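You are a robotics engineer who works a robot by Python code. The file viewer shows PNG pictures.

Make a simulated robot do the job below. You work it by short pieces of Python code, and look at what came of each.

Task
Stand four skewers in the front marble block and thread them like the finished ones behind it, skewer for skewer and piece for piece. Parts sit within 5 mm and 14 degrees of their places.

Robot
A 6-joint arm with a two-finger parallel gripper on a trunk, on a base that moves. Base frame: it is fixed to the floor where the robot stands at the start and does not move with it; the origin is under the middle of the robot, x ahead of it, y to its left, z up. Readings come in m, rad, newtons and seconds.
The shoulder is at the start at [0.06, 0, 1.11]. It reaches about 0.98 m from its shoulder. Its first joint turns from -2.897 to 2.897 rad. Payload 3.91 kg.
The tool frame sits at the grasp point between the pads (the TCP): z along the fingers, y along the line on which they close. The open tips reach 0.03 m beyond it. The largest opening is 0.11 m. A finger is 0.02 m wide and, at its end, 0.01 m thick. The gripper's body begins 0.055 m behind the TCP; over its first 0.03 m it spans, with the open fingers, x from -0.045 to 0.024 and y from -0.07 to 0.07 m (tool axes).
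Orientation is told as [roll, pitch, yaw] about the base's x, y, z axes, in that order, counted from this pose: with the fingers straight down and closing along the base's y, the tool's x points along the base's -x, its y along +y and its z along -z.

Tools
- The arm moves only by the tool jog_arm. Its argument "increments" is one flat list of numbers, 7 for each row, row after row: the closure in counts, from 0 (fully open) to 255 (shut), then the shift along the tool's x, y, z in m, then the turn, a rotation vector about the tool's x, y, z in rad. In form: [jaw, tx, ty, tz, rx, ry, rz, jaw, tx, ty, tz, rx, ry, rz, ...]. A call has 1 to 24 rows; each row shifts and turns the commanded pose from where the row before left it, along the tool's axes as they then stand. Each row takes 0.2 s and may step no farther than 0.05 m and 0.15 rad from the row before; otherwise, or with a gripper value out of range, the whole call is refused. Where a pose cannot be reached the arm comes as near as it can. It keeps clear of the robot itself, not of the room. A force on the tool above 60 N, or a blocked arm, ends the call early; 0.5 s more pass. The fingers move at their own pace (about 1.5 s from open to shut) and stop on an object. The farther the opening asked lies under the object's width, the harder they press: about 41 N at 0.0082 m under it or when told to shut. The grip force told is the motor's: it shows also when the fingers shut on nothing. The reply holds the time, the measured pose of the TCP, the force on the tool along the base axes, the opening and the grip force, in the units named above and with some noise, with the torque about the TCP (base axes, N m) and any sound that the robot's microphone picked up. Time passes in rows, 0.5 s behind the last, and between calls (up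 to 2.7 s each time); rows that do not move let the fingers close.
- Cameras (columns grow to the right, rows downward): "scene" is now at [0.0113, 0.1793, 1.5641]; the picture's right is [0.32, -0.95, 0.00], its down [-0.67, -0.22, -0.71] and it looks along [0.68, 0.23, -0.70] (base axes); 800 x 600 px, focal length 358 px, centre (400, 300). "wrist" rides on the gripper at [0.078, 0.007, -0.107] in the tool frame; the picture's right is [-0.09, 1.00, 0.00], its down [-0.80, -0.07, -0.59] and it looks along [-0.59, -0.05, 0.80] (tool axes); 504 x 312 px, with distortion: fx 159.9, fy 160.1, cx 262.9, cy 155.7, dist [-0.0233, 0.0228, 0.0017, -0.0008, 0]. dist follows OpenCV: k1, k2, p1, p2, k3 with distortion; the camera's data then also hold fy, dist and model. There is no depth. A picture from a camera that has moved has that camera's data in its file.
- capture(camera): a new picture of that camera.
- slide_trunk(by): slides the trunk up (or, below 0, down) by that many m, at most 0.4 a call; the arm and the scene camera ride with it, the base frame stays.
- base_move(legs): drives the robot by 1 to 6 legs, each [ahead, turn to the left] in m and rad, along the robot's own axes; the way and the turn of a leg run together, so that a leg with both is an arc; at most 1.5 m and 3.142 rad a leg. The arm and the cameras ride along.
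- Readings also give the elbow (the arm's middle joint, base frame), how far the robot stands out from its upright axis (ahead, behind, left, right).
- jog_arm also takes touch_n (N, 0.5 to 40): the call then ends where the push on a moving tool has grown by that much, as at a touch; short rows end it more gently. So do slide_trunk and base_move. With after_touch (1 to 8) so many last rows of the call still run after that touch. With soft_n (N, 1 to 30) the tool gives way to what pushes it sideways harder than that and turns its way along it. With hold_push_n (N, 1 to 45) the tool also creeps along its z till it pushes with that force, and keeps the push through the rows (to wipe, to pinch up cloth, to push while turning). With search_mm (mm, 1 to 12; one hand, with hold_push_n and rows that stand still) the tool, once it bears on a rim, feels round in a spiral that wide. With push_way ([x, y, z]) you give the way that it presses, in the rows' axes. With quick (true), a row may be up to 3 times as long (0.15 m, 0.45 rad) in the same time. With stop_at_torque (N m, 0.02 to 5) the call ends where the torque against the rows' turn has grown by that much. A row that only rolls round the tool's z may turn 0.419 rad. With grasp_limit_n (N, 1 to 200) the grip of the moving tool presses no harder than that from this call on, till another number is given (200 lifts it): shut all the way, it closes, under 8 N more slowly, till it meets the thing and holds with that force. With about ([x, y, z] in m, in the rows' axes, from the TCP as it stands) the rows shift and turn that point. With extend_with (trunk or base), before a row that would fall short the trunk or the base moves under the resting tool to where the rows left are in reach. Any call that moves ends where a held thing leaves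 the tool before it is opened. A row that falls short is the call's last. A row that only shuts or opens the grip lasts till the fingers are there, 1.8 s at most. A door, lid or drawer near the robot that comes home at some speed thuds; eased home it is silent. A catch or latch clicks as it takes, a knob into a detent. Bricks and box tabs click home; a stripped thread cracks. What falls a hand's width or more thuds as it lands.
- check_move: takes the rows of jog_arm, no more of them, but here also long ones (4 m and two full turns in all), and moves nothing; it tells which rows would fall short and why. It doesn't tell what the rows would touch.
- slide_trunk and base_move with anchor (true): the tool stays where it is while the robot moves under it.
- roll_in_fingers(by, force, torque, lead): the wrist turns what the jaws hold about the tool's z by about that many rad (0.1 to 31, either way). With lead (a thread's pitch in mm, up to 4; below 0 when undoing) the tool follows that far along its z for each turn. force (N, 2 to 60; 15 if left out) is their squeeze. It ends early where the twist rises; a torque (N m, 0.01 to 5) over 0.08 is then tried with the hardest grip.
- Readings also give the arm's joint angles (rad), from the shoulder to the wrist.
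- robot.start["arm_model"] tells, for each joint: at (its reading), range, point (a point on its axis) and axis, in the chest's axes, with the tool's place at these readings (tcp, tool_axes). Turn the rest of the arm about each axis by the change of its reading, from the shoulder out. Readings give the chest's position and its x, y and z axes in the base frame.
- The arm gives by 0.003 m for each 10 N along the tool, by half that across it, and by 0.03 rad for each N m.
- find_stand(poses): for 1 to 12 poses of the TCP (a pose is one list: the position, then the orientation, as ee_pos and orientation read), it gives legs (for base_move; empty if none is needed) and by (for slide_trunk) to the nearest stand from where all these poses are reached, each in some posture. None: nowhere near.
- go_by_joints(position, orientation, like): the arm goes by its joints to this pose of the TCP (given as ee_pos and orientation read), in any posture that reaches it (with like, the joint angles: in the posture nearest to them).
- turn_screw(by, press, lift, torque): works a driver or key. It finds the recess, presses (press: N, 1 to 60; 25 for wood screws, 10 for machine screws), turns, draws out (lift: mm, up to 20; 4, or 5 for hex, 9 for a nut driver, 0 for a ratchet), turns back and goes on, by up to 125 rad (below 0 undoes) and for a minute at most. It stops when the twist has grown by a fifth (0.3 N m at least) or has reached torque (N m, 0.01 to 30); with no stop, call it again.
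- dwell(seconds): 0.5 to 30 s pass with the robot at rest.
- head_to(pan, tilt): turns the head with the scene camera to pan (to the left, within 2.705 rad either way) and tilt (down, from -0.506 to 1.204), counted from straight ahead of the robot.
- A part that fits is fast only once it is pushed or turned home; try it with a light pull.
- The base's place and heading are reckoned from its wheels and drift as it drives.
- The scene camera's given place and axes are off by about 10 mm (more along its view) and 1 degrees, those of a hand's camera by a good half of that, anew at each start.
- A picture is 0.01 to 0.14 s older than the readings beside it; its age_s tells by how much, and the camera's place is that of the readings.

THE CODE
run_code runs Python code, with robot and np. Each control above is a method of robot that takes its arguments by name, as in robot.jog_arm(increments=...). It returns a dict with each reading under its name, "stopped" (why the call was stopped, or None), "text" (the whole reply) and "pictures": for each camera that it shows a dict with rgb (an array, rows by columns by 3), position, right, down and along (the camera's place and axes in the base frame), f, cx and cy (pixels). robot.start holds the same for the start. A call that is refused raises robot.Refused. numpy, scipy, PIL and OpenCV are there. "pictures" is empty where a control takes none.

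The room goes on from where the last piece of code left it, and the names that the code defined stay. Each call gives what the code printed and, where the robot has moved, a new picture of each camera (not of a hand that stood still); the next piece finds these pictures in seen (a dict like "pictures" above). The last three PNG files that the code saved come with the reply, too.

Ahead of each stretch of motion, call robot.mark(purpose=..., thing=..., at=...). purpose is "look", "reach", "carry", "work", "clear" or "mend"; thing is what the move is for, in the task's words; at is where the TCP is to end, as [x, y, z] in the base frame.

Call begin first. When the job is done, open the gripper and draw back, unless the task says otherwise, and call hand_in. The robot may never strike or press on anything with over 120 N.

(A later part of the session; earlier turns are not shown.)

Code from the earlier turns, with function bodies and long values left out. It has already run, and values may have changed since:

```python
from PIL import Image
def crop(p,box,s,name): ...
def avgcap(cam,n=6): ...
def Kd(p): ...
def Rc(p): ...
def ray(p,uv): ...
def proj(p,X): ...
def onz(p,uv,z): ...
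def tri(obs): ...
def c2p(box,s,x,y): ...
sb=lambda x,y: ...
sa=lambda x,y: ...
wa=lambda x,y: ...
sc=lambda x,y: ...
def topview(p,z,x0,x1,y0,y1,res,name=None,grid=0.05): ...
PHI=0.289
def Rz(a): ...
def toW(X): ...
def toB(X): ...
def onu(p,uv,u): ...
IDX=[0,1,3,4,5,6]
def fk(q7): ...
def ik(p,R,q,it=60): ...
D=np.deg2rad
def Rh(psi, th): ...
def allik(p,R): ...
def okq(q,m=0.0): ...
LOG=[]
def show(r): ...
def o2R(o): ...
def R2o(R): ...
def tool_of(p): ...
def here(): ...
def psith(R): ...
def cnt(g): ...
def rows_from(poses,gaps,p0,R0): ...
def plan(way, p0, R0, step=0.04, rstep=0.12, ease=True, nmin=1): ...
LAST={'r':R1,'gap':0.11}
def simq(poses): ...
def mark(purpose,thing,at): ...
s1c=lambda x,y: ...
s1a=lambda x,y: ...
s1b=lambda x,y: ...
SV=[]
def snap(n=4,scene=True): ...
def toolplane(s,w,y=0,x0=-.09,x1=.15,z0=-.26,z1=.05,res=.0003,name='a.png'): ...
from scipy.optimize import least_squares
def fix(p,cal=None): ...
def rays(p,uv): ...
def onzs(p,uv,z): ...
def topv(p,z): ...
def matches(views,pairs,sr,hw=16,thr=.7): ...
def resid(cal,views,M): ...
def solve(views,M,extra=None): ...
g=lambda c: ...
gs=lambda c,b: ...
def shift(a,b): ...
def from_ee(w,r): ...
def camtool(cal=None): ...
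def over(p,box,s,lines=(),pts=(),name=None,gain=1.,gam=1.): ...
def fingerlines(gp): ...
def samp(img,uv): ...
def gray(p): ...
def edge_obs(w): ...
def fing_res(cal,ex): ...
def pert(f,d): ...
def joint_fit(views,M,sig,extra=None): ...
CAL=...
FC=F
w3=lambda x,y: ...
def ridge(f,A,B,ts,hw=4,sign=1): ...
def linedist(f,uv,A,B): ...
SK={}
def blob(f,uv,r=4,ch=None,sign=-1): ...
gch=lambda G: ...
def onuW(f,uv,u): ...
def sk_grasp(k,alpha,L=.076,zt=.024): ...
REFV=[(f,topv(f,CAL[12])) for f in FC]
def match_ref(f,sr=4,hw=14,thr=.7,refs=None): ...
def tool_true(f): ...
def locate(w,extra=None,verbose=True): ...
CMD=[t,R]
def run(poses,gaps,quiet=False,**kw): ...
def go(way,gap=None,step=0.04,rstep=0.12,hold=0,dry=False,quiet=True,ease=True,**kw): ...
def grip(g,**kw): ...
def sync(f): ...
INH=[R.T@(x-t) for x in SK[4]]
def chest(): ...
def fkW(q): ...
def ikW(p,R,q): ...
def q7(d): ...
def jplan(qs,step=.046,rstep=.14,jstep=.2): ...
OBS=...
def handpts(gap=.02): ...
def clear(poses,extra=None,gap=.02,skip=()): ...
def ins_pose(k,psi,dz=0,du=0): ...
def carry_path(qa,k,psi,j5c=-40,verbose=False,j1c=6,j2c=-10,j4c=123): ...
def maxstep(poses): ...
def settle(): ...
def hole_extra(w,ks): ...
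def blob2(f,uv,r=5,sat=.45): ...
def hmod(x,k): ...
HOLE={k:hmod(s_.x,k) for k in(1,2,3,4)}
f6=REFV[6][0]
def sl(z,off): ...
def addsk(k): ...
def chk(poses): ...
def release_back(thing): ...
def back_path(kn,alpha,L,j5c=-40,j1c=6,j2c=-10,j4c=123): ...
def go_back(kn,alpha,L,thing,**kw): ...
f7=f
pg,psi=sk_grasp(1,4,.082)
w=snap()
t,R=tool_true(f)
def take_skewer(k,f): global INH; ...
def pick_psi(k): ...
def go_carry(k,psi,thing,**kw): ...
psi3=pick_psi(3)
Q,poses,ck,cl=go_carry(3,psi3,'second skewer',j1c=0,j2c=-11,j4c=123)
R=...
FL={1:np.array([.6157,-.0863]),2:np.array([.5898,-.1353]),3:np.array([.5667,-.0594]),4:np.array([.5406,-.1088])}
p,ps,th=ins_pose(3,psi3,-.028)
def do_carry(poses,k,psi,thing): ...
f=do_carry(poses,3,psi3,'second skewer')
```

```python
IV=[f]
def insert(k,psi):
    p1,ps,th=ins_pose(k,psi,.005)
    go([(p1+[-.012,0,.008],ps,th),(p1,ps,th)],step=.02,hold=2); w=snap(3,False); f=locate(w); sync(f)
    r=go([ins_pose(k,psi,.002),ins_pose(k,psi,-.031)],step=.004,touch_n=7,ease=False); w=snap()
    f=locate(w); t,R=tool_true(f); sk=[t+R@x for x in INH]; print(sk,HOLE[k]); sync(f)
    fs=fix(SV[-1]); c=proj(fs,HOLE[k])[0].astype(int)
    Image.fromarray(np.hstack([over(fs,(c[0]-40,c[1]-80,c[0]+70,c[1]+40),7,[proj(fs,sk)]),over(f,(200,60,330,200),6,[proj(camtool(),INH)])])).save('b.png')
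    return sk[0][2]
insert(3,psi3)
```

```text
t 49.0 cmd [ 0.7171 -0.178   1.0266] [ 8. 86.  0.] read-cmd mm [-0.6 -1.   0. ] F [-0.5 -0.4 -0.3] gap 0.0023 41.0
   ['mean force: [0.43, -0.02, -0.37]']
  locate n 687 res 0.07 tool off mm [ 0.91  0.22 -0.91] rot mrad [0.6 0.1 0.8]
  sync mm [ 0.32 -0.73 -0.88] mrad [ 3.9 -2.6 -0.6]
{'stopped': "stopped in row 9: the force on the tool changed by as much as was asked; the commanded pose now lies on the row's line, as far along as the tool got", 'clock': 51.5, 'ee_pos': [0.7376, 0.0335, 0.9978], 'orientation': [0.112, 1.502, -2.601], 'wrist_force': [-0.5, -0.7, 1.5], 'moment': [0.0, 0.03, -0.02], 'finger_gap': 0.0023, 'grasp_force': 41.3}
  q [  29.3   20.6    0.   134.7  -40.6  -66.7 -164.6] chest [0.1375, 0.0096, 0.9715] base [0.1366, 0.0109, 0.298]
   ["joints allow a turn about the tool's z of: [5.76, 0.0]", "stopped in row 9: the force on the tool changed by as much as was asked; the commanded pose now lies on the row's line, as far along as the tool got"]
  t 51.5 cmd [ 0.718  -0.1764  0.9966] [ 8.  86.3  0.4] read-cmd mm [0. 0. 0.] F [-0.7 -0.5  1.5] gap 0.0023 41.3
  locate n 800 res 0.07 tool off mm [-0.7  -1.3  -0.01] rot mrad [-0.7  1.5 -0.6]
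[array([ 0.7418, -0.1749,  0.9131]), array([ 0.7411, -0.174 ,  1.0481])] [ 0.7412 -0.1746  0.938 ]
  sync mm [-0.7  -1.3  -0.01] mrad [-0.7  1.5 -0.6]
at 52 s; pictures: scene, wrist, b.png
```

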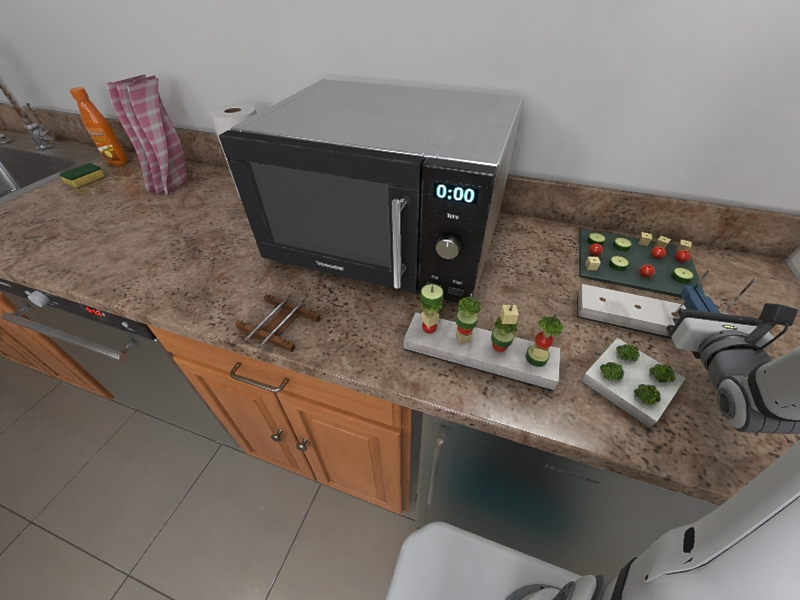

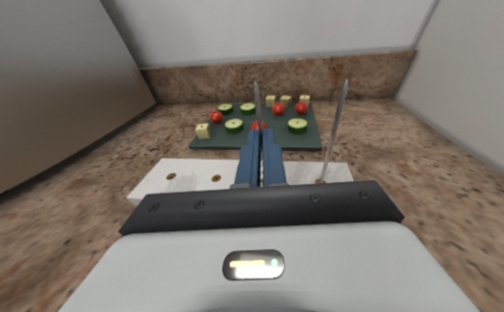

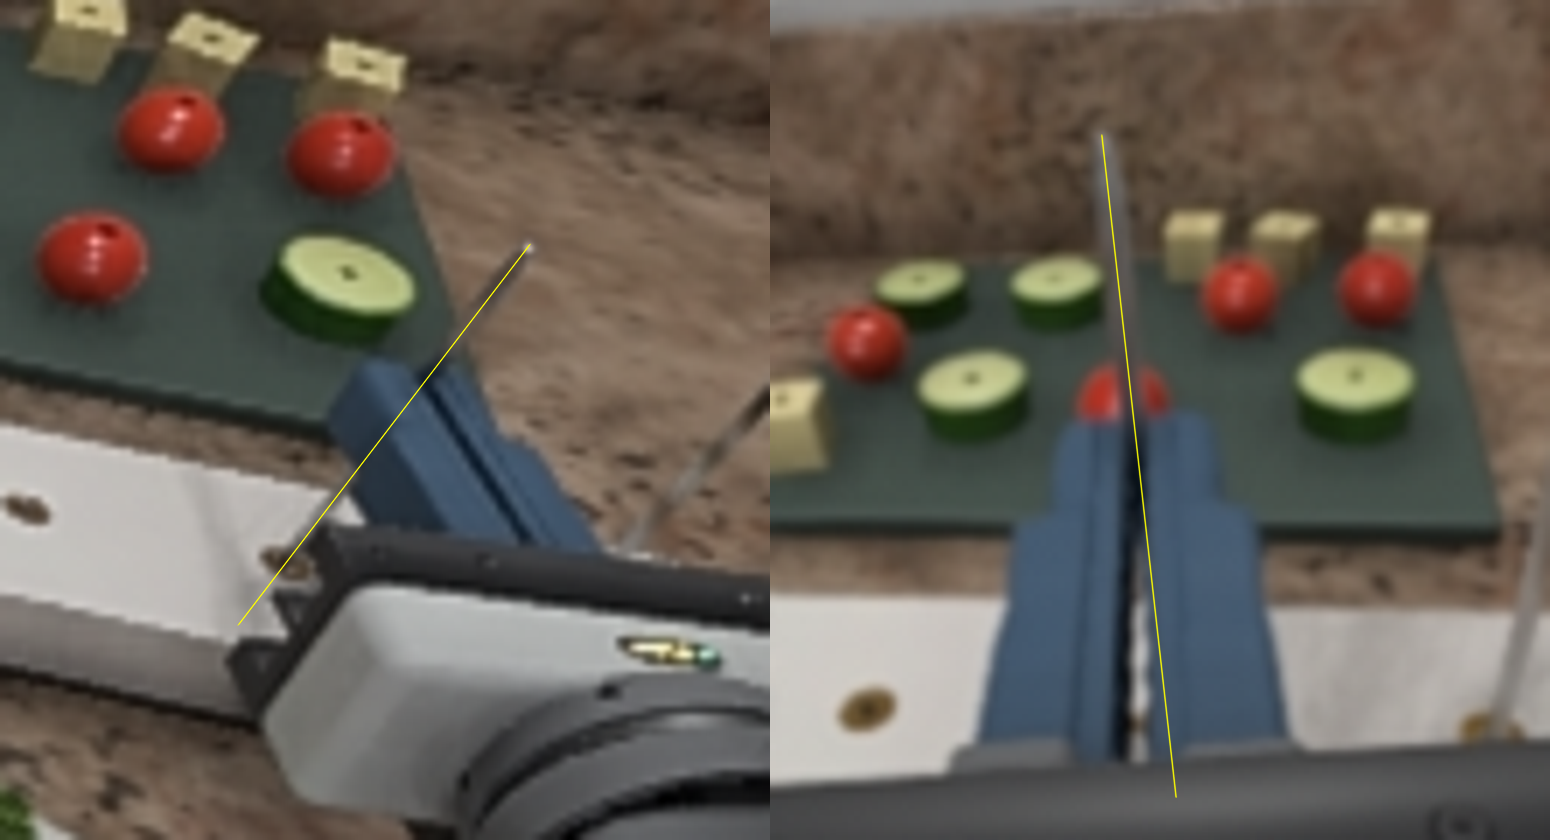

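```python
def reach_skewer(k,alpha,L):
    settle(); w=snap(3,False); f=locate(w); sync(f)
    pg,psi=sk_grasp(k,alpha,L)
    go([(pg+[0,0,.016],psi,-alpha),(pg,psi,-alpha)],gap=.022,step=.012,hold=2); w=snap(); f=locate(w); t,R=tool_true(f); print([R.T@(x-t) for x in SK[k]])
    over(f,(190,50,370,190),6,[proj(f,SK[k])],name='b.png',gam=.7); return f
addsk(3); release_back('second skewer'); wR3=snap(); crop(wR3,(150,40,380,210),5,'a.png')
go_back(2,6,.082,'third skewer',j1c=6,j2c=-8,j4c=126)
f=reach_skewer(2,6,.082)
```

```text
t 53.0 cmd [ 0.6916 -0.1813  1.0126] [ 8.  86.2  0.4] read-cmd mm [0.7 0.1 1.2] F [-0.4  0.5 -0.2] gap 0.0225 0.2
-40 24 {'mw': (17, 23), 'counter': (41, 23), 'rack': (21, 23), 'sk4': (39, 1), 'sk3': (20, 1)} every row is in reach (np.float64(0.047916413263873844), np.float64(0.14207402114623874))
{'stopped': None, 'clock': 58.8, 'ee_pos': [0.3311, 0.6682, 0.9841], 'orientation': [-0.004, -0.112, -2.948], 'wrist_force': [0.3, -0.3, -0.9], 'moment': [-0.02, 0.0, 0.02], 'finger_gap': 0.0225, 'grasp_force': 0.0}
  q [ -59.3   42.3    0.    61.8    6.    78.5 -116.1] chest [0.1376, 0.0098, 0.9715] base [0.1366, 0.0109, 0.298]
   ["joints allow a turn about the tool's z of: [4.887, -0.873]"]
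  t 58.8 cmd [0.5092 0.547  0.9804] [-5.5 -6.   0. ] read-cmd mm [-0.2  1.4  3.3] F [ 0.2 -0.4 -0.9] gap 0.0225 0.0
  locate n 903 res 0.06 tool off mm [ 0.48  1.47 -0.27] rot mrad [-1.6 -2.1 -0.4]
  sync mm [0.31 2.57 2.88] mrad [3.4 2.4 1.1]
  t 60.5 cmd [0.5132 0.547  0.9504] [-5.5 -6.   0. ] read-cmd mm [-0.5 -2.1  0.3] F [-0.3 -0.1 -0.1] gap 0.0225 0.0
   ['mean force: [-0.17, 0.04, -0.11]']
  locate n 682 res 0.06 tool off mm [ 0.47  1.78 -0.03] rot mrad [ 0.8 -1.3 -0.5]
[array([-0.0815, -0.0004,  0.0331]), array([ 0.0499, -0.0002,  0.0189])]
at 61 s; pictures: scene, wrist, a.png, b.png
```

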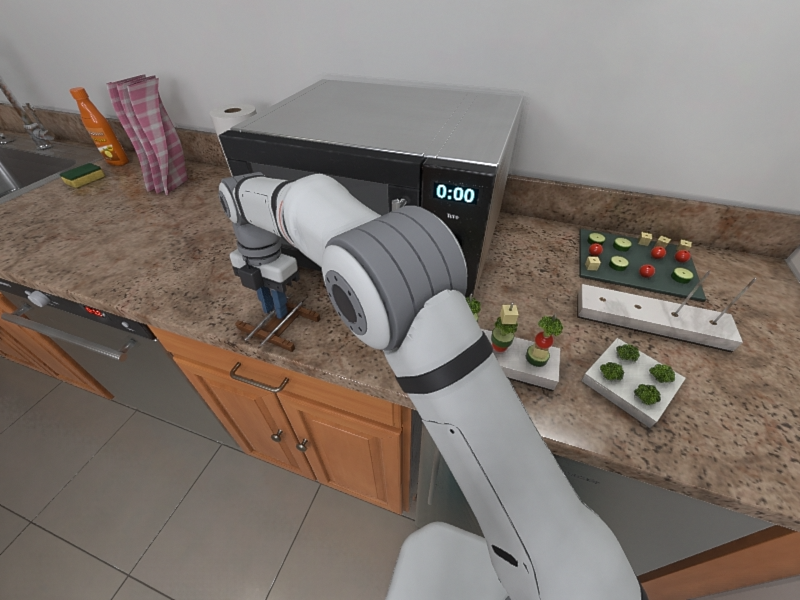

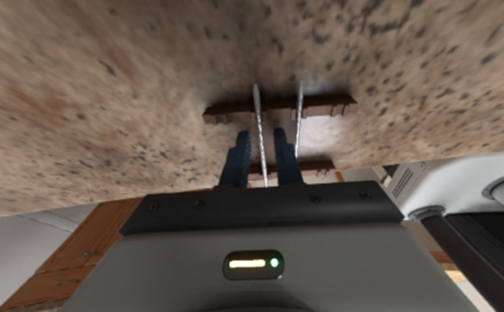

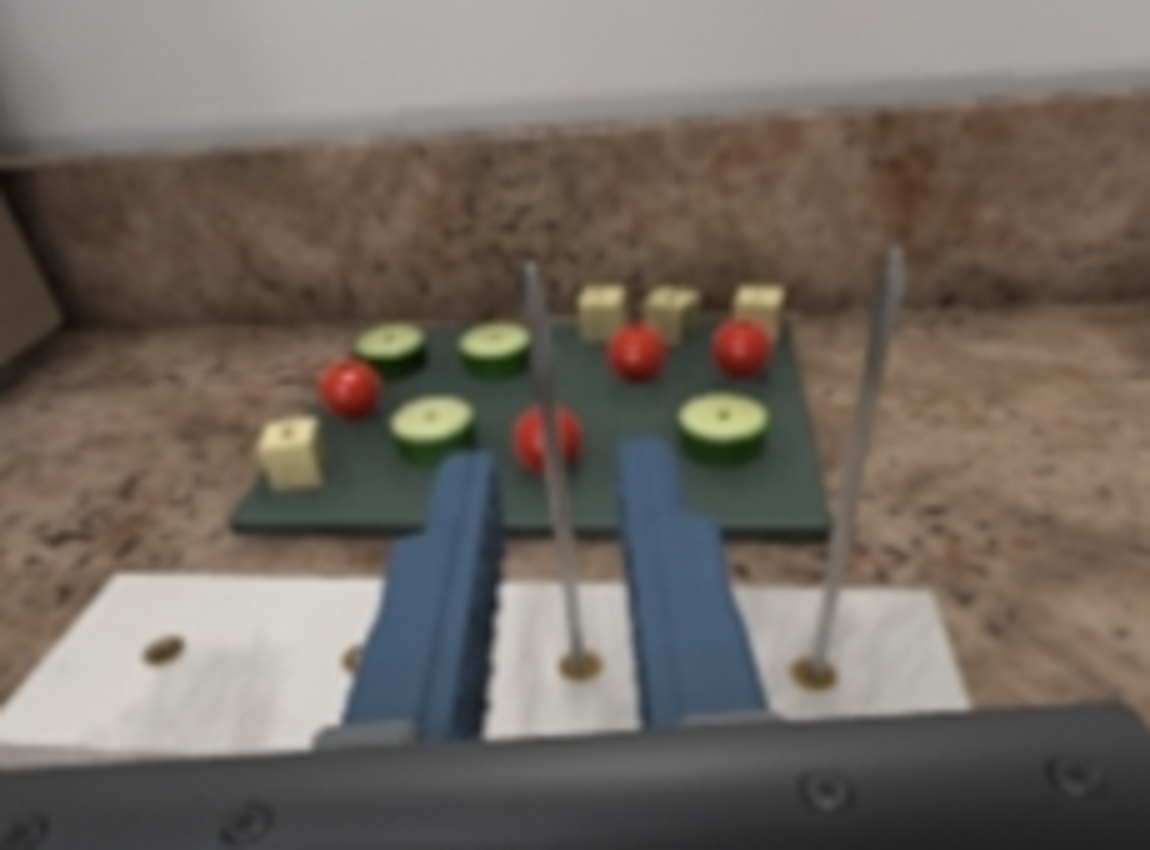

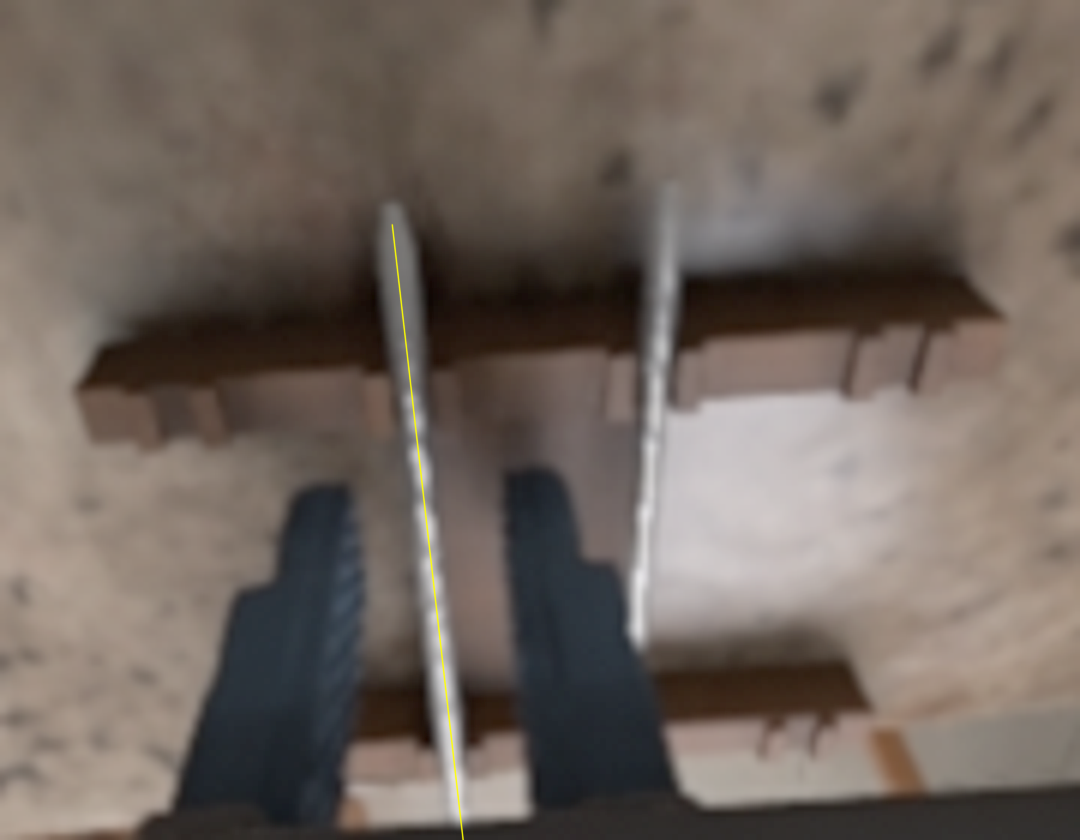

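```python
take_skewer(2,f); psi2=pick_psi(2)
Q,poses,ck,cl=go_carry(2,psi2,'third skewer',j1c=-3,j2c=-10,j4c=125)
if ck.startswith('every') and cl.get('ref',(99,))[0]>25 and min(v[0] for v in cl.values())>=10:
    f=do_carry(poses,2,psi2,'third skewer'); IV.append(f)
```

```text
sync mm [ 0.01 -0.36  0.29] mrad [3.  2.3 1.3]
  t 61.3 cmd [0.5132 0.5466 0.9507] [-5.5 -6.1 -0.2] read-cmd mm [-0.4 -1.7 -0.3] F [-0.3 -0.   0.2] gap 0.0025 40.9
   ['mean force: [-0.14, 0.15, 0.27]']
[array([-0.0828,  0.    ,  0.0337]), array([0.0514, 0.    , 0.0193])]
psi 14 [  24.   19.    0.  137.  -41.  -65. -164.] {'blk': (44, 0), 'counter': (48, 0), 'holder': (24, 0), 'fl1': (18, 0), 'fl2': (10, 0), 'fl3': (39, 0), 'fl4': (26, 0), 'sk3': (28, 0)}
-40 25 {'mw': (13, 0), 'ref': (31, 14), 'blk': (32, 24), 'counter': (35, 0), 'rack': (15, 0)} every row is in reach (np.float64(0.04635727689768186), np.float64(0.13701779188292726))
  t 62.0 cmd [0.5135 0.5474 0.9739] [-5.5 -6.2 -0. ] read-cmd mm [ 1.6 -2.4  2.5] F [-0.3 -0.1 -0.1] gap 0.0025 40.9
{'stopped': None, 'clock': 67.4, 'ee_pos': [0.6761, 0.0743, 1.0583], 'orientation': [0.008, 1.461, -2.597], 'wrist_force': [0.7, -1.0, 0.9], 'moment': [-0.01, -0.03, 0.03], 'finger_gap': 0.0025, 'grasp_force': 40.7}
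  q [  27.4    4.9    0.   141.1  -49.3  -59.2 -154.8] chest [0.1373, 0.0096, 0.9716] base [0.1366, 0.0109, 0.298]
   ["joints allow a turn about the tool's z of: [5.585, -0.175]"]
  t 67.4 cmd [ 0.6717 -0.1184  1.0539] [14.  83.9  0. ] read-cmd mm [-2.1 -1.3  4.2] F [ 0.4 -1.2  0.9] gap 0.0025 40.7
  locate n 546 res 0.07 tool off mm [-1.48 -0.03 -1.39] rot mrad [-0.6  0.7  0.2]
  sync mm [-2.45 -0.61  2.01] mrad [-3.8  4.7 -0.4]
[array([ 0.6928, -0.1134,  0.9699]), array([ 0.6934, -0.1129,  1.1049])]
at 68 s; pictures: scene, wrist, a.png
```

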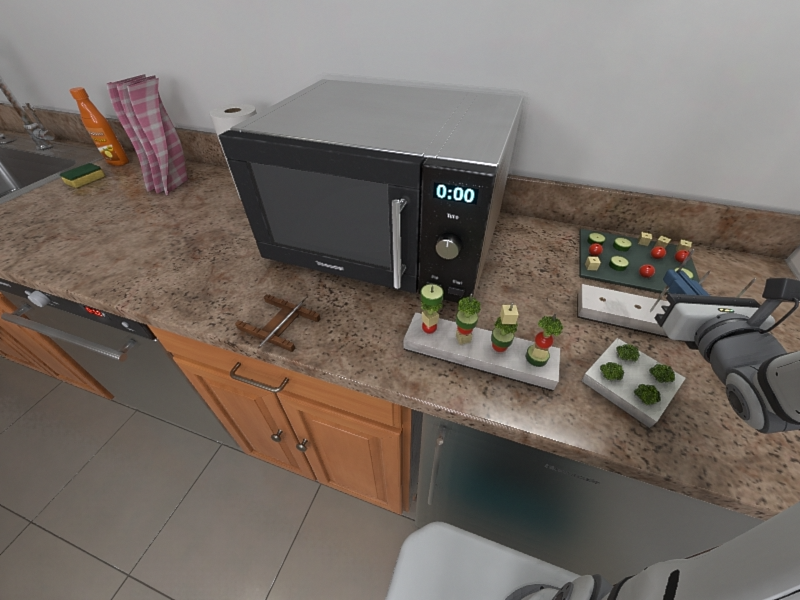

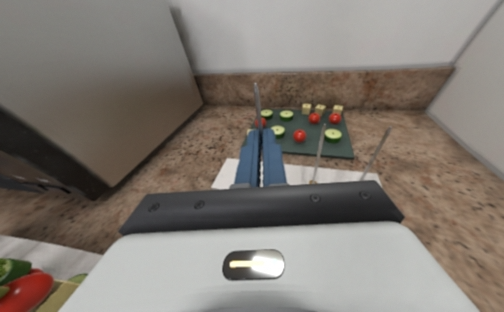

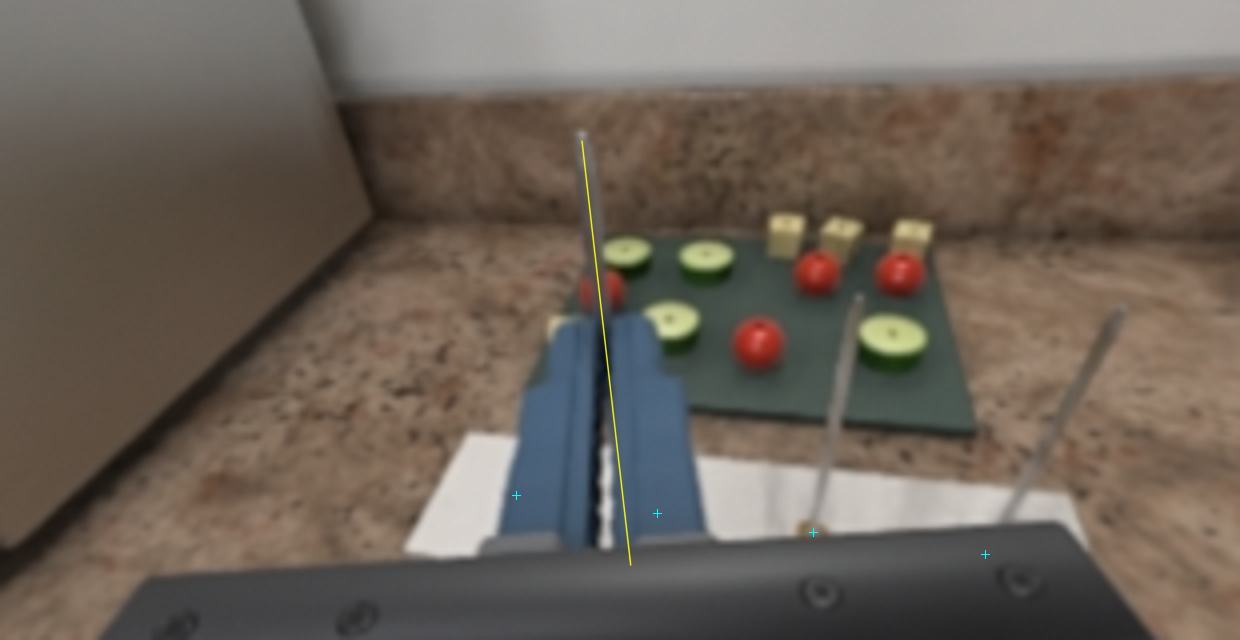

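```python
zb=insert(2,psi2)
```

```text
t 69.2 cmd [ 0.7167 -0.1184  1.0289] [14.  83.9  0. ] read-cmd mm [ 0.5 -1.   0.6] F [ 0.4 -0.2  0.9] gap 0.0025 41.0
   ['mean force: [0.16, -0.05, 0.25]']
  locate n 604 res 0.08 tool off mm [ 0.83  0.15 -1.45] rot mrad [ 0.3  0.1 -0.8]
  sync mm [ 1.32 -0.89 -0.82] mrad [-0.7 -4.2 -0.1]
{'stopped': "stopped in row 9: the force on the tool changed by as much as was asked; the commanded pose now lies on the row's line, as far along as the tool got", 'clock': 71.8, 'ee_pos': [0.7197, 0.0899, 0.9992], 'orientation': [0.006, 1.468, -2.601], 'wrist_force': [0.5, 0.1, 0.9], 'moment': [0.03, -0.06, 0.01], 'finger_gap': 0.0025, 'grasp_force': 40.7}
  q [  23.7   18.1    0.   136.8  -41.8  -64.7 -163.5] chest [0.1376, 0.0096, 0.9715] base [0.1366, 0.0109, 0.298]
   ["joints allow a turn about the tool's z of: [5.76, 0.0]", "stopped in row 9: the force on the tool changed by as much as was asked; the commanded pose now lies on the row's line, as far along as the tool got"]
  t 71.8 cmd [ 0.7163 -0.1183  0.9988] [14.  84.3  0.1] read-cmd mm [0. 0. 0.] F [ 0.5 -0.   0.9] gap 0.0025 40.7
  locate n 612 res 0.08 tool off mm [-0.51 -0.39 -1.37] rot mrad [0.5 1.4 0.5]
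[array([ 0.7402, -0.1127,  0.9116]), array([ 0.7394, -0.1127,  1.0466])] [ 0.7406 -0.1124  0.938 ]
  sync mm [-0.51 -0.39 -1.37] mrad [0.5 1.4 0.5]
at 72 s; pictures: scene, wrist, b.png
```

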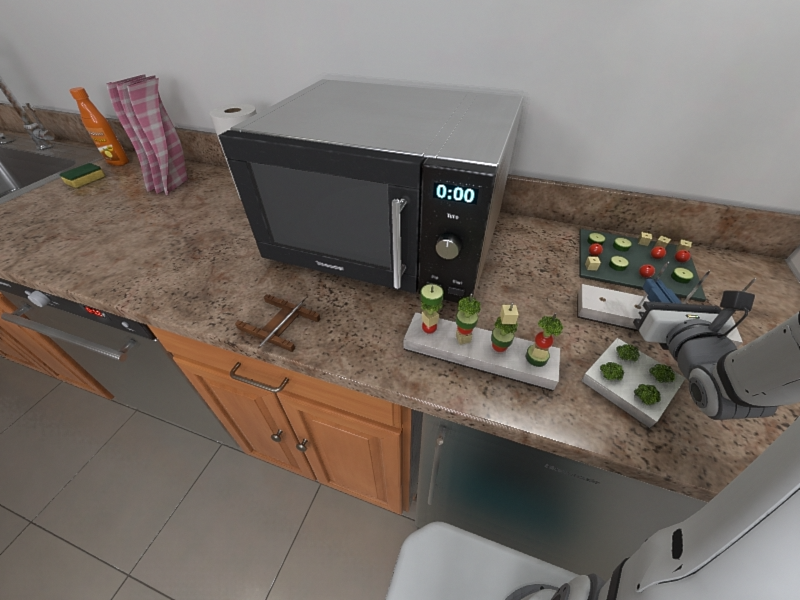

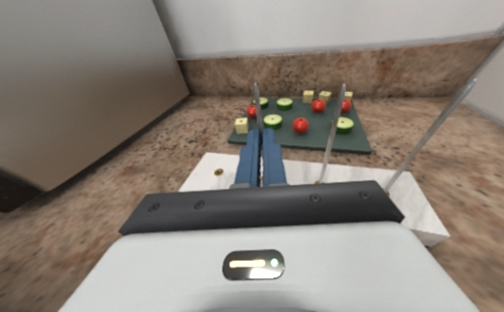

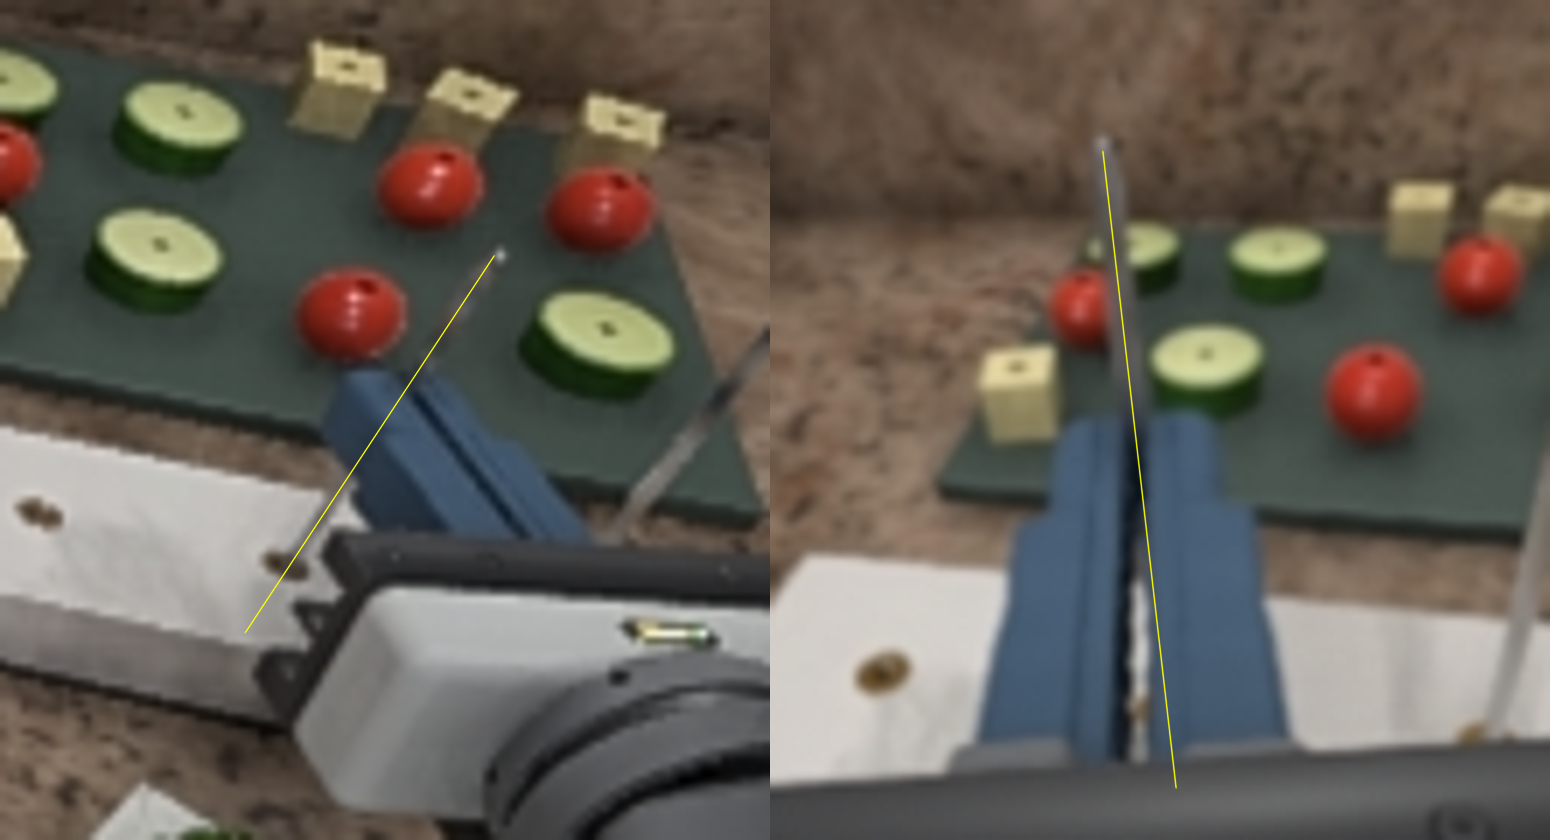

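```python
addsk(2); release_back('third skewer'); wR2=snap(); crop(wR2,(170,40,470,210),4,'a.png')
go_back(3,8,.082,'fourth skewer',j1c=2,j2c=-9,j4c=126)
f=reach_skewer(3,8,.082)
```

```text
t 73.5 cmd [ 0.6905 -0.125   1.0134] [14.  84.2  0.1] read-cmd mm [0.6 1.1 1.9] F [-0.2 -0.9  0.5] gap 0.0217 0.1
-40 23 {'mw': (15, 22), 'mwhandle': (46, 18), 'counter': (41, 22), 'rack': (21, 22), 'sk3': (34, 1), 'sk2': (20, 1)} every row is in reach (np.float64(0.04816544444931078), np.float64(0.1433590937152331))
{'stopped': None, 'clock': 78.7, 'ee_pos': [0.3396, 0.6357, 0.983], 'orientation': [0.001, -0.143, -2.951], 'wrist_force': [-0.5, -0.9, -0.7], 'moment': [0.01, -0.02, -0.02], 'finger_gap': 0.0217, 'grasp_force': 0.1}
  q [ -57.3   37.9    0.    69.9    7.5   76.1 -118.8] chest [0.1374, 0.0094, 0.9716] base [0.1366, 0.0109, 0.298]
   ["joints allow a turn about the tool's z of: [5.061, -0.873]"]
  t 78.7 cmd [0.5075 0.5131 0.98  ] [-5.7 -8.   0. ] read-cmd mm [1.1 0.9 2.7] F [-0.7 -0.7 -0.7] gap 0.0217 0.1
  locate n 1016 res 0.06 tool off mm [-0.04  1.54 -0.34] rot mrad [ 1.  -1.7  0.5]
  sync mm [1.61 2.42 2.14] mrad [-0.3  0.4  2.8]
  t 80.5 cmd [0.5115 0.5131 0.95  ] [-5.7 -8.   0. ] read-cmd mm [ 0.7 -2.4 -0.3] F [0.3 0.  0. ] gap 0.0217 0.0
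   ['mean force: [0.01, -0.19, 0.4]']
  locate n 772 res 0.07 tool off mm [-0.55  1.67  0.16] rot mrad [-0.9 -0.4 -0.8]
[array([-0.0814, -0.0003,  0.0353]), array([ 0.0509, -0.001 ,  0.0167])]
at 81 s; pictures: scene, wrist, a.png, b.png
```

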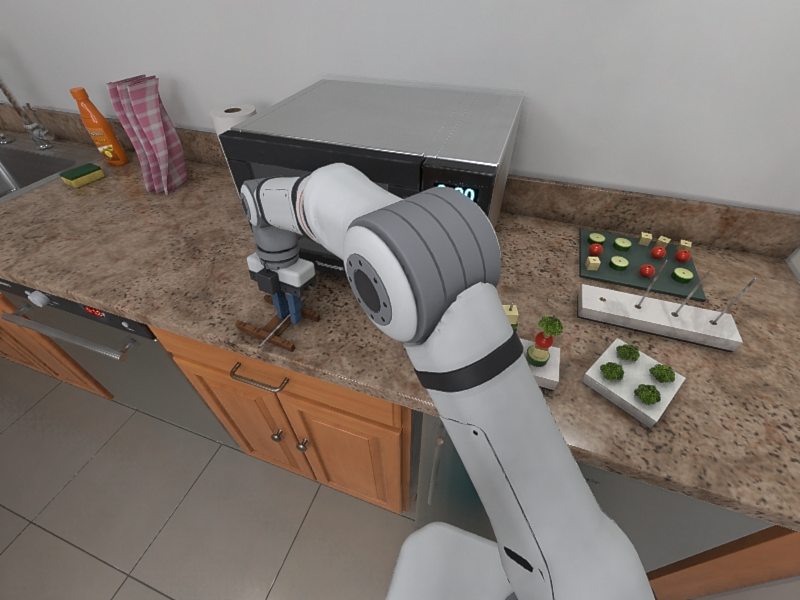

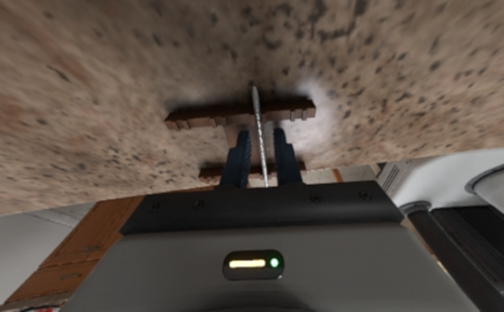

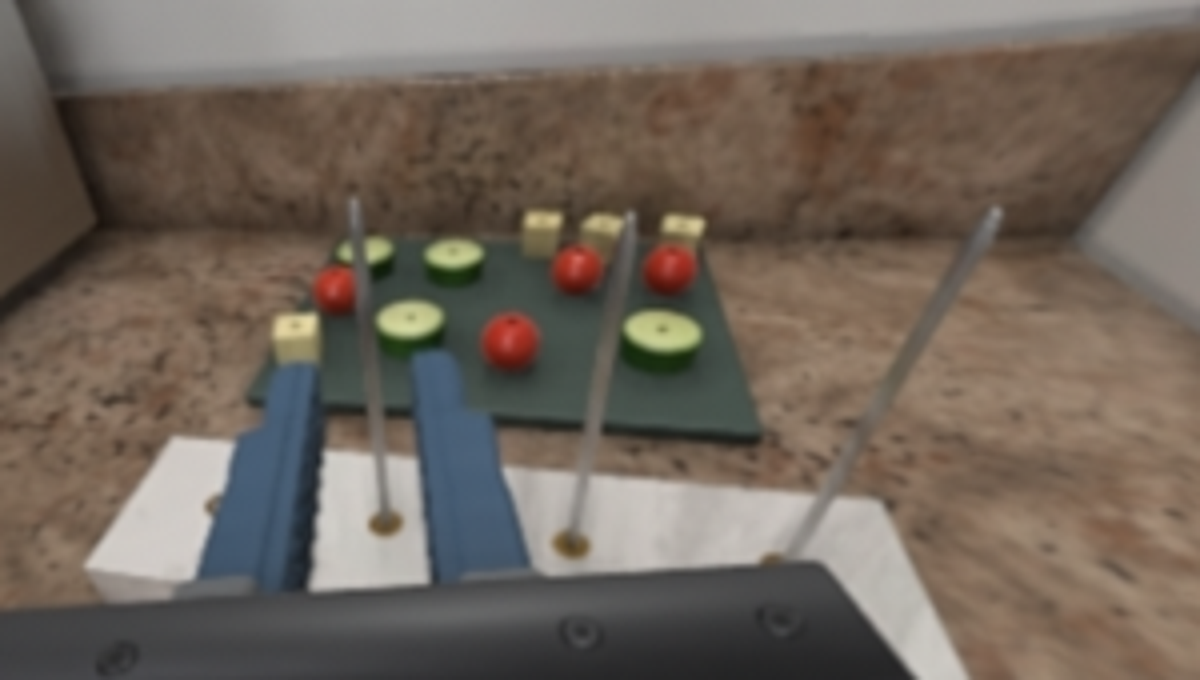

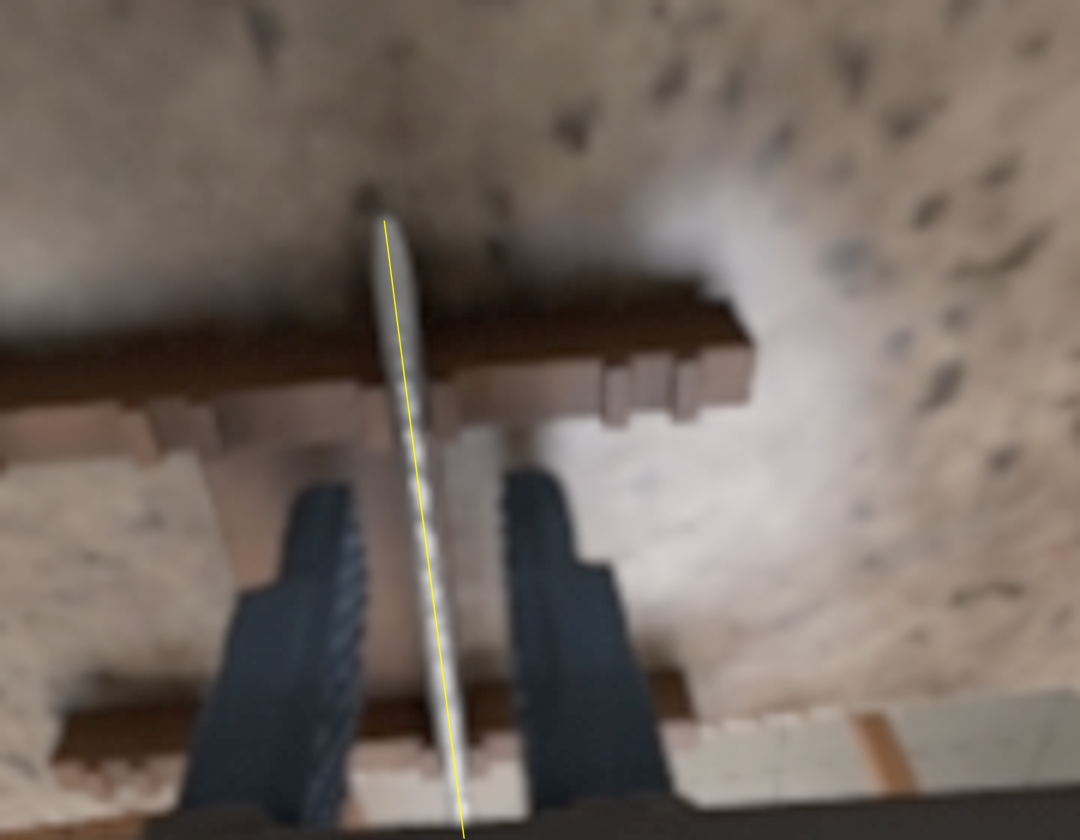

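```python
take_skewer(3,f); psi1=pick_psi(1)
Q,poses,ck,cl=go_carry(1,psi1,'fourth skewer',j1c=-5,j2c=-11,j4c=125)
if ck.startswith('every') and cl.get('ref',(99,))[0]>25 and min(v[0] for v in cl.values())>=10:
    f=do_carry(poses,1,psi1,'fourth skewer'); IV.append(f)
else:
    for q,(p,R) in zip(Q,poses): print(np.rad2deg(q[IDX]).round(),p,R[:,2].round(2),p+R@INH[0])
```

```text
sync mm [ 0.1  -0.76 -0.18] mrad [ 0.  -0.1 -5.3]
  t 81.3 cmd [0.5116 0.5123 0.9498] [-6. -8. -0.] read-cmd mm [ 0.7 -1.6 -0.5] F [-0.  -0.5  0.4] gap 0.0022 40.6
   ['mean force: [-0.15, -0.18, -0.16]']
[array([-0.0821,  0.    ,  0.0355]), array([0.0516, 0.    , 0.0168])]
psi 18 [  16.   17.    0.  138.  -38.  -62. -165.] {'blk': (43, 0), 'counter': (50, 0), 'holder': (26, 0), 'fl1': (11, 0), 'fl2': (20, 0), 'fl3': (26, 0), 'fl4': (26, 0), 'sk2': (26, 0)}
-35 24 {'mw': (11, 0), 'ref': (33, 13), 'blk': (33, 23), 'counter': (34, 0), 'rack': (14, 0)} every row is in reach (np.float64(0.04625084299865015), np.float64(0.13678056914144002))
{'stopped': None, 'clock': 85.5, 'ee_pos': [0.6591, 0.2129, 1.1692], 'orientation': [-0.066, 1.129, -2.841], 'wrist_force': [0.4, -0.3, -0.2], 'moment': [0.04, 0.02, 0.0], 'finger_gap': 0.0022, 'grasp_force': 40.8}
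  q [  -5.3  -11.1    0.   124.7  -22.3    1.8 -155.5] chest [0.1374, 0.0096, 0.9716] base [0.1366, 0.0109, 0.298]
   ["out of reach, approached as far as the arm can: row 19 (row 19: the arm can't take that pose from this posture; short by 0.011 m and 0.07 rad)", "joints allow a turn about the tool's z of: [6.283, -0.698]"]
  t 85.5 cmd [ 0.6724 -0.0577  1.0542] [18. 82.  0.] read-cmd mm [ 21.3  76.3 115.2] F [ 0.3 -0.4 -0.2] gap 0.0022 40.8
  locate n 500 res 0.06 tool off mm [-0.39 -0.05 -0.05] rot mrad [-0.2 -0.5 -1.4]
  sync mm [ 21.05  76.33 115.11] mrad [ -30.4  300.7 -236.4]
[array([0.6905, 0.021 , 1.0799]), array([0.7306, 0.0202, 1.2089])]
at 86 s; pictures: scene, wrist, a.png
```

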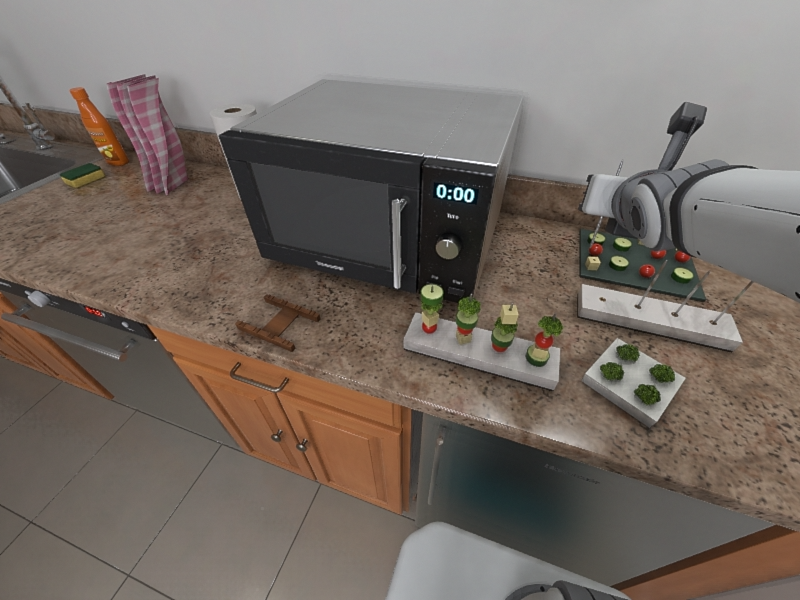

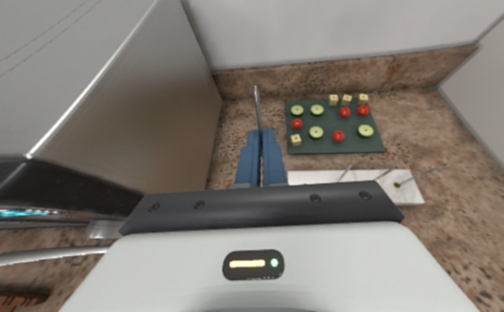

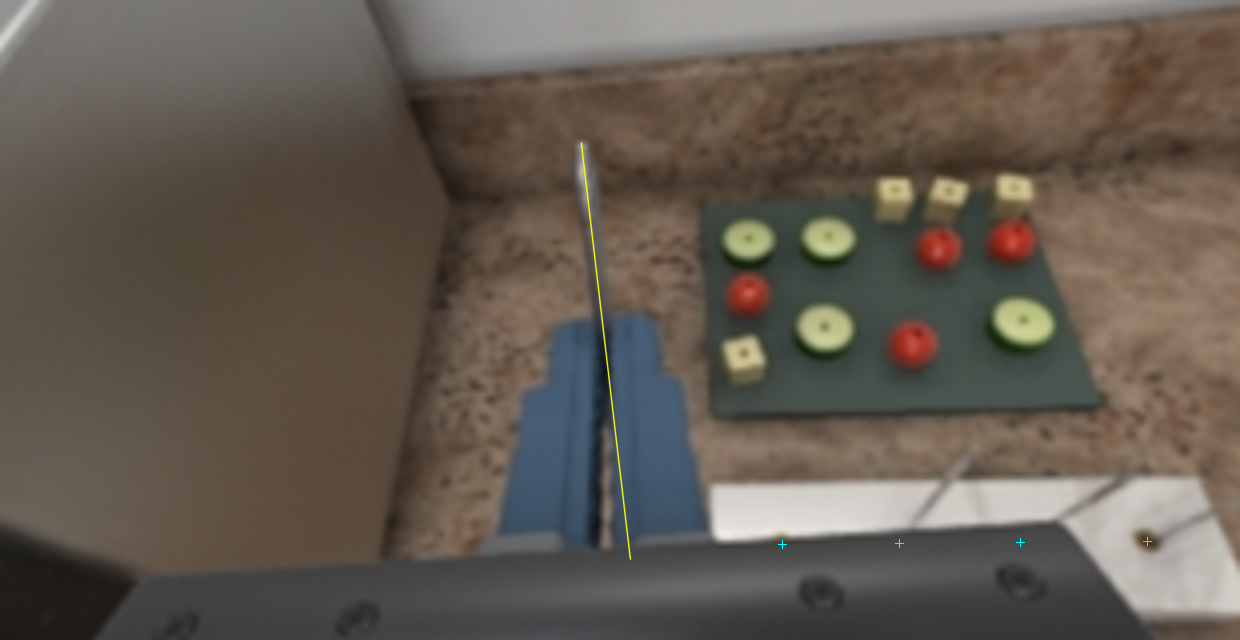

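```python
fHigh=f
def run(poses,gaps,quiet=False,**kw):
    rows=rows_from(poses,gaps,*CMD)
    for i in range(0,len(rows),168):
        r=robot.jog_arm(increments=rows[i:i+168],**kw); LOG.append({k:v for k,v in r.items() if k!='pictures'}); LAST['r']=r
        if not r['stopped'] and 'out of reach' in r['text']: r['stopped']='out of reach'
        if r['stopped']: break
    LAST['gap']=gaps[-1]
    p,R=here()
    if r['stopped']: CMD[:]=[p,R]; print('  STOP',r['stopped'][:70])
    else: CMD[:]=poses[-1]
    if not quiet or r['stopped']=='out of reach': show(r)
    print('  t',r['clock'],'cmd',CMD[0],np.round(psith(CMD[1]),1),'read-cmd mm',np.round((p-CMD[0])*1000,1),'F',toW(r['wrist_force']).round(1),'gap',r['finger_gap'],r['grasp_force'])
    ex=[l for l in r['text'].split('\n') if not any(l.startswith(k) for k in('clock','ee_pos','orientation','wrist_force','moment','finger_gap','grasp_force','joint angles','elbow','trunk travel','robot x','stands out','chest','head pan','joints allow','stopped in row'))]
    if ex and quiet: print('  ',ex)
    return r
def by_joints(p,R,q):
    r=robot.go_by_joints(position=[float(x) for x in toB(p)],orientation=[float(x) for x in R2o(Rz(PHI)@R)],like=[float(x) for x in q]); LAST['r']=r; show(r); CMD[:]=list(here()); return r
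qa=np.array(LAST['r']['joint angles']); pv=ins_pose(1,psi1,.03,-.045); qe=ikW(pv[0],Rh(*pv[1:]),q7([20,5,140,-45,-58,-155]))
print(np.rad2deg(qe).round())
poses=[fkW(qa+(qe-qa)*s_)[:2] for s_ in np.linspace(0,1,15)]; cl=clear(poses,np.linspace(*INH,8)); print(cl)
if min(v[0] for v in cl.values())>20:
    mark('carry','fourth skewer',ins_pose(1,psi1,-.026)[0])
    by_joints(pv[0],Rh(*pv[1:]),qe)
    settle(); w=snap(); f=locate(w); sync(f); t,R=tool_true(f); sk=[t+R@x for x in INH]; print(sk); IV.append(f)
    over(f,(110,50,420,210),4,[proj(f,sk)],[proj(f,HOLE[j])[0] for j in HOLE],name='a.png');
```

```text
[  18.    3.    0.  143.  -44.  -56. -157.]
{'blk': (33, 14), 'sk2': (49, 12)}
Traceback (most recent call last):
  File "code47", line 25, in <module>
    by_joints(pv[0],Rh(*pv[1:]),qe)
    ~~~~~~~~~^^^^^^^^^^^^^^^^^^^^^^
  File "code47", line 19, in by_joints
    r=robot.go_by_joints(position=[float(x) for x in toB(p)],orientation=[float(x) for x in R2o(Rz(PHI)@R)],like=[float(x) for x in q]); LAST['r']=r; show(r); CMD[:]=list(here()); return r
Refused: it found no way there; nothing moved
at 86 s; pictures: scene, wrist
```

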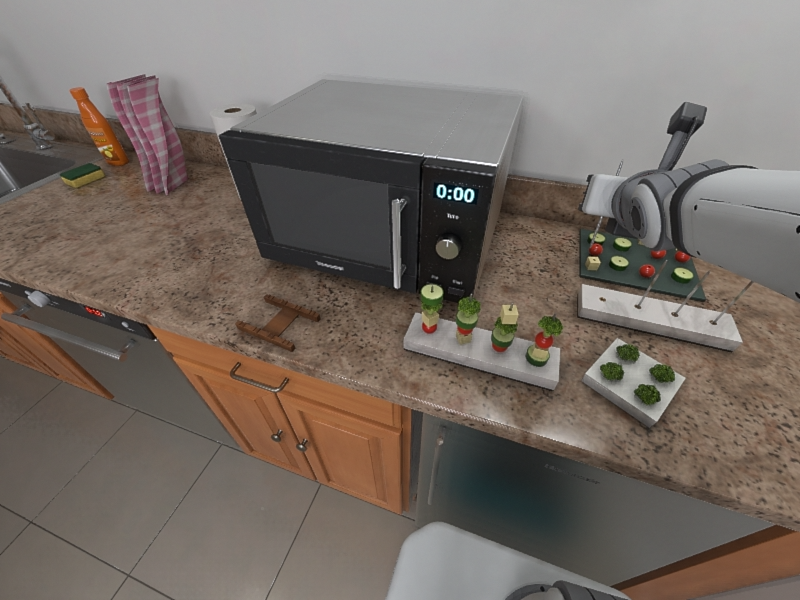

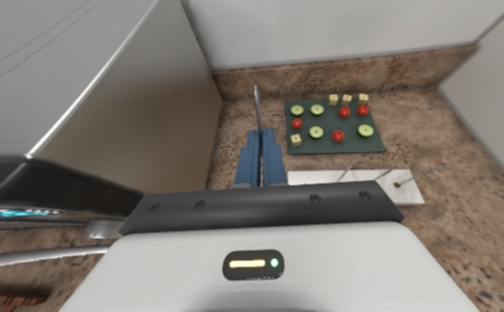

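```python
for j6m in (-20,-12):
    qm=qa.copy(); qm[5]=D(j6m); qm[0]+=D(5); qm[1]+=D(2); qm[3]+=D(4)
    Q,poses=jplan([qa,qm,qe],step=.04,rstep=.13); poses[-1]=(pv[0],Rh(*pv[1:]))
    print(np.rad2deg(Q[:,IDX]).round(),clear(poses,np.linspace(*INH,8)),maxstep(poses),chk(poses))
```

```text
[[  -5.  -11.  125.  -22.   -2. -156.]
 [  -3.  -10.  127.  -22.  -12. -156.]
 [   0.   -9.  129.  -23.  -22. -156.]
 [   4.   -6.  132.  -25.  -33. -156.]
 [   9.   -3.  136.  -31.  -42. -156.]
 [  13.   -1.  139.  -36.  -48. -156.]
 [  16.    2.  141.  -42.  -53. -157.]
 [  18.    3.  143.  -44.  -56. -157.]] {'blk': (33, 7)} (np.float64(0.03616996517857174), np.float64(0.11758233337371399)) every row is in reach
[[  -4.  -11.  126.  -22.   -3. -156.]
 [  -0.   -9.  129.  -22.  -13. -156.]
 [   4.   -7.  132.  -24.  -22. -156.]
 [   8.   -4.  135.  -28.  -32. -156.]
 [  12.   -2.  138.  -34.  -42. -156.]
 [  16.    2.  141.  -41.  -51. -157.]
 [  18.    3.  143.  -44.  -56. -157.]] {'blk': (33, 6), 'sk2': (46, 5)} (np.float64(0.03335002586515786), np.float64(0.09068817444404301)) every row is in reach
at 86 s; pictures: scene, wrist
```

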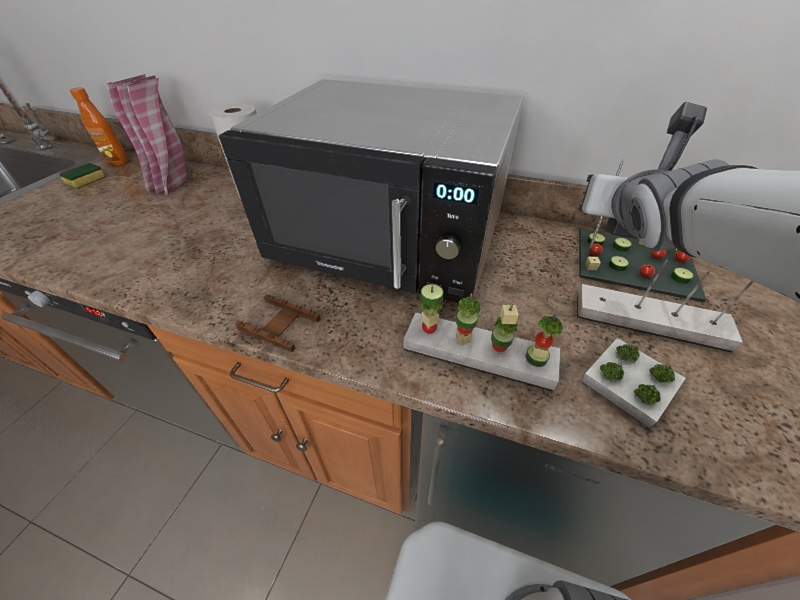

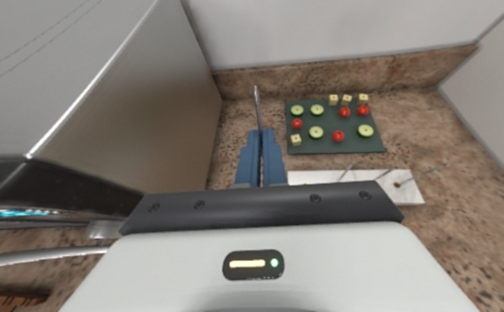

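```python
mark('carry','fourth skewer',ins_pose(1,psi1,-.026)[0])
r=run(poses+[poses[-1]]*2,[0]*9,False)
w=snap(); f=locate(w); sync(f); t,R=tool_true(f); sk=[t+R@x for x in INH]; print(sk); IV.append(f)
over(f,(110,50,420,210),4,[proj(f,sk)],[proj(f,HOLE[j])[0] for j in HOLE],name='a.png');
```

```text
{'stopped': None, 'clock': 87.9, 'ee_pos': [0.6614, 0.1362, 1.0562], 'orientation': [-0.048, 1.435, -2.587], 'wrist_force': [0.6, -0.8, -1.1], 'moment': [-0.03, 0.0, -0.02], 'finger_gap': 0.0022, 'grasp_force': 40.9}
  q [  18.1    2.9    0.   142.7  -44.4  -55.5 -156.1] chest [0.1375, 0.0097, 0.9716] base [0.1366, 0.0109, 0.298]
   ['mean force: [-0.17, 0.13, -0.04]', "joints allow a turn about the tool's z of: [5.585, -0.175]"]
  t 87.9 cmd [ 0.6724 -0.0577  1.0542] [18. 82.  0.] read-cmd mm [0.6 1.2 3.3] F [ 0.3 -0.9 -1.1] gap 0.0022 40.9
  locate n 303 res 0.09 tool off mm [-0.4  -0.89 -2.1 ] rot mrad [-0.6  1.   1.6]
  sync mm [0.15 0.28 1.17] mrad [ 8.2 -2.7 -0.9]
[array([ 0.6954, -0.0493,  0.9693]), array([ 0.6951, -0.0505,  1.1043])]
at 88 s; pictures: scene, wrist, a.png
```

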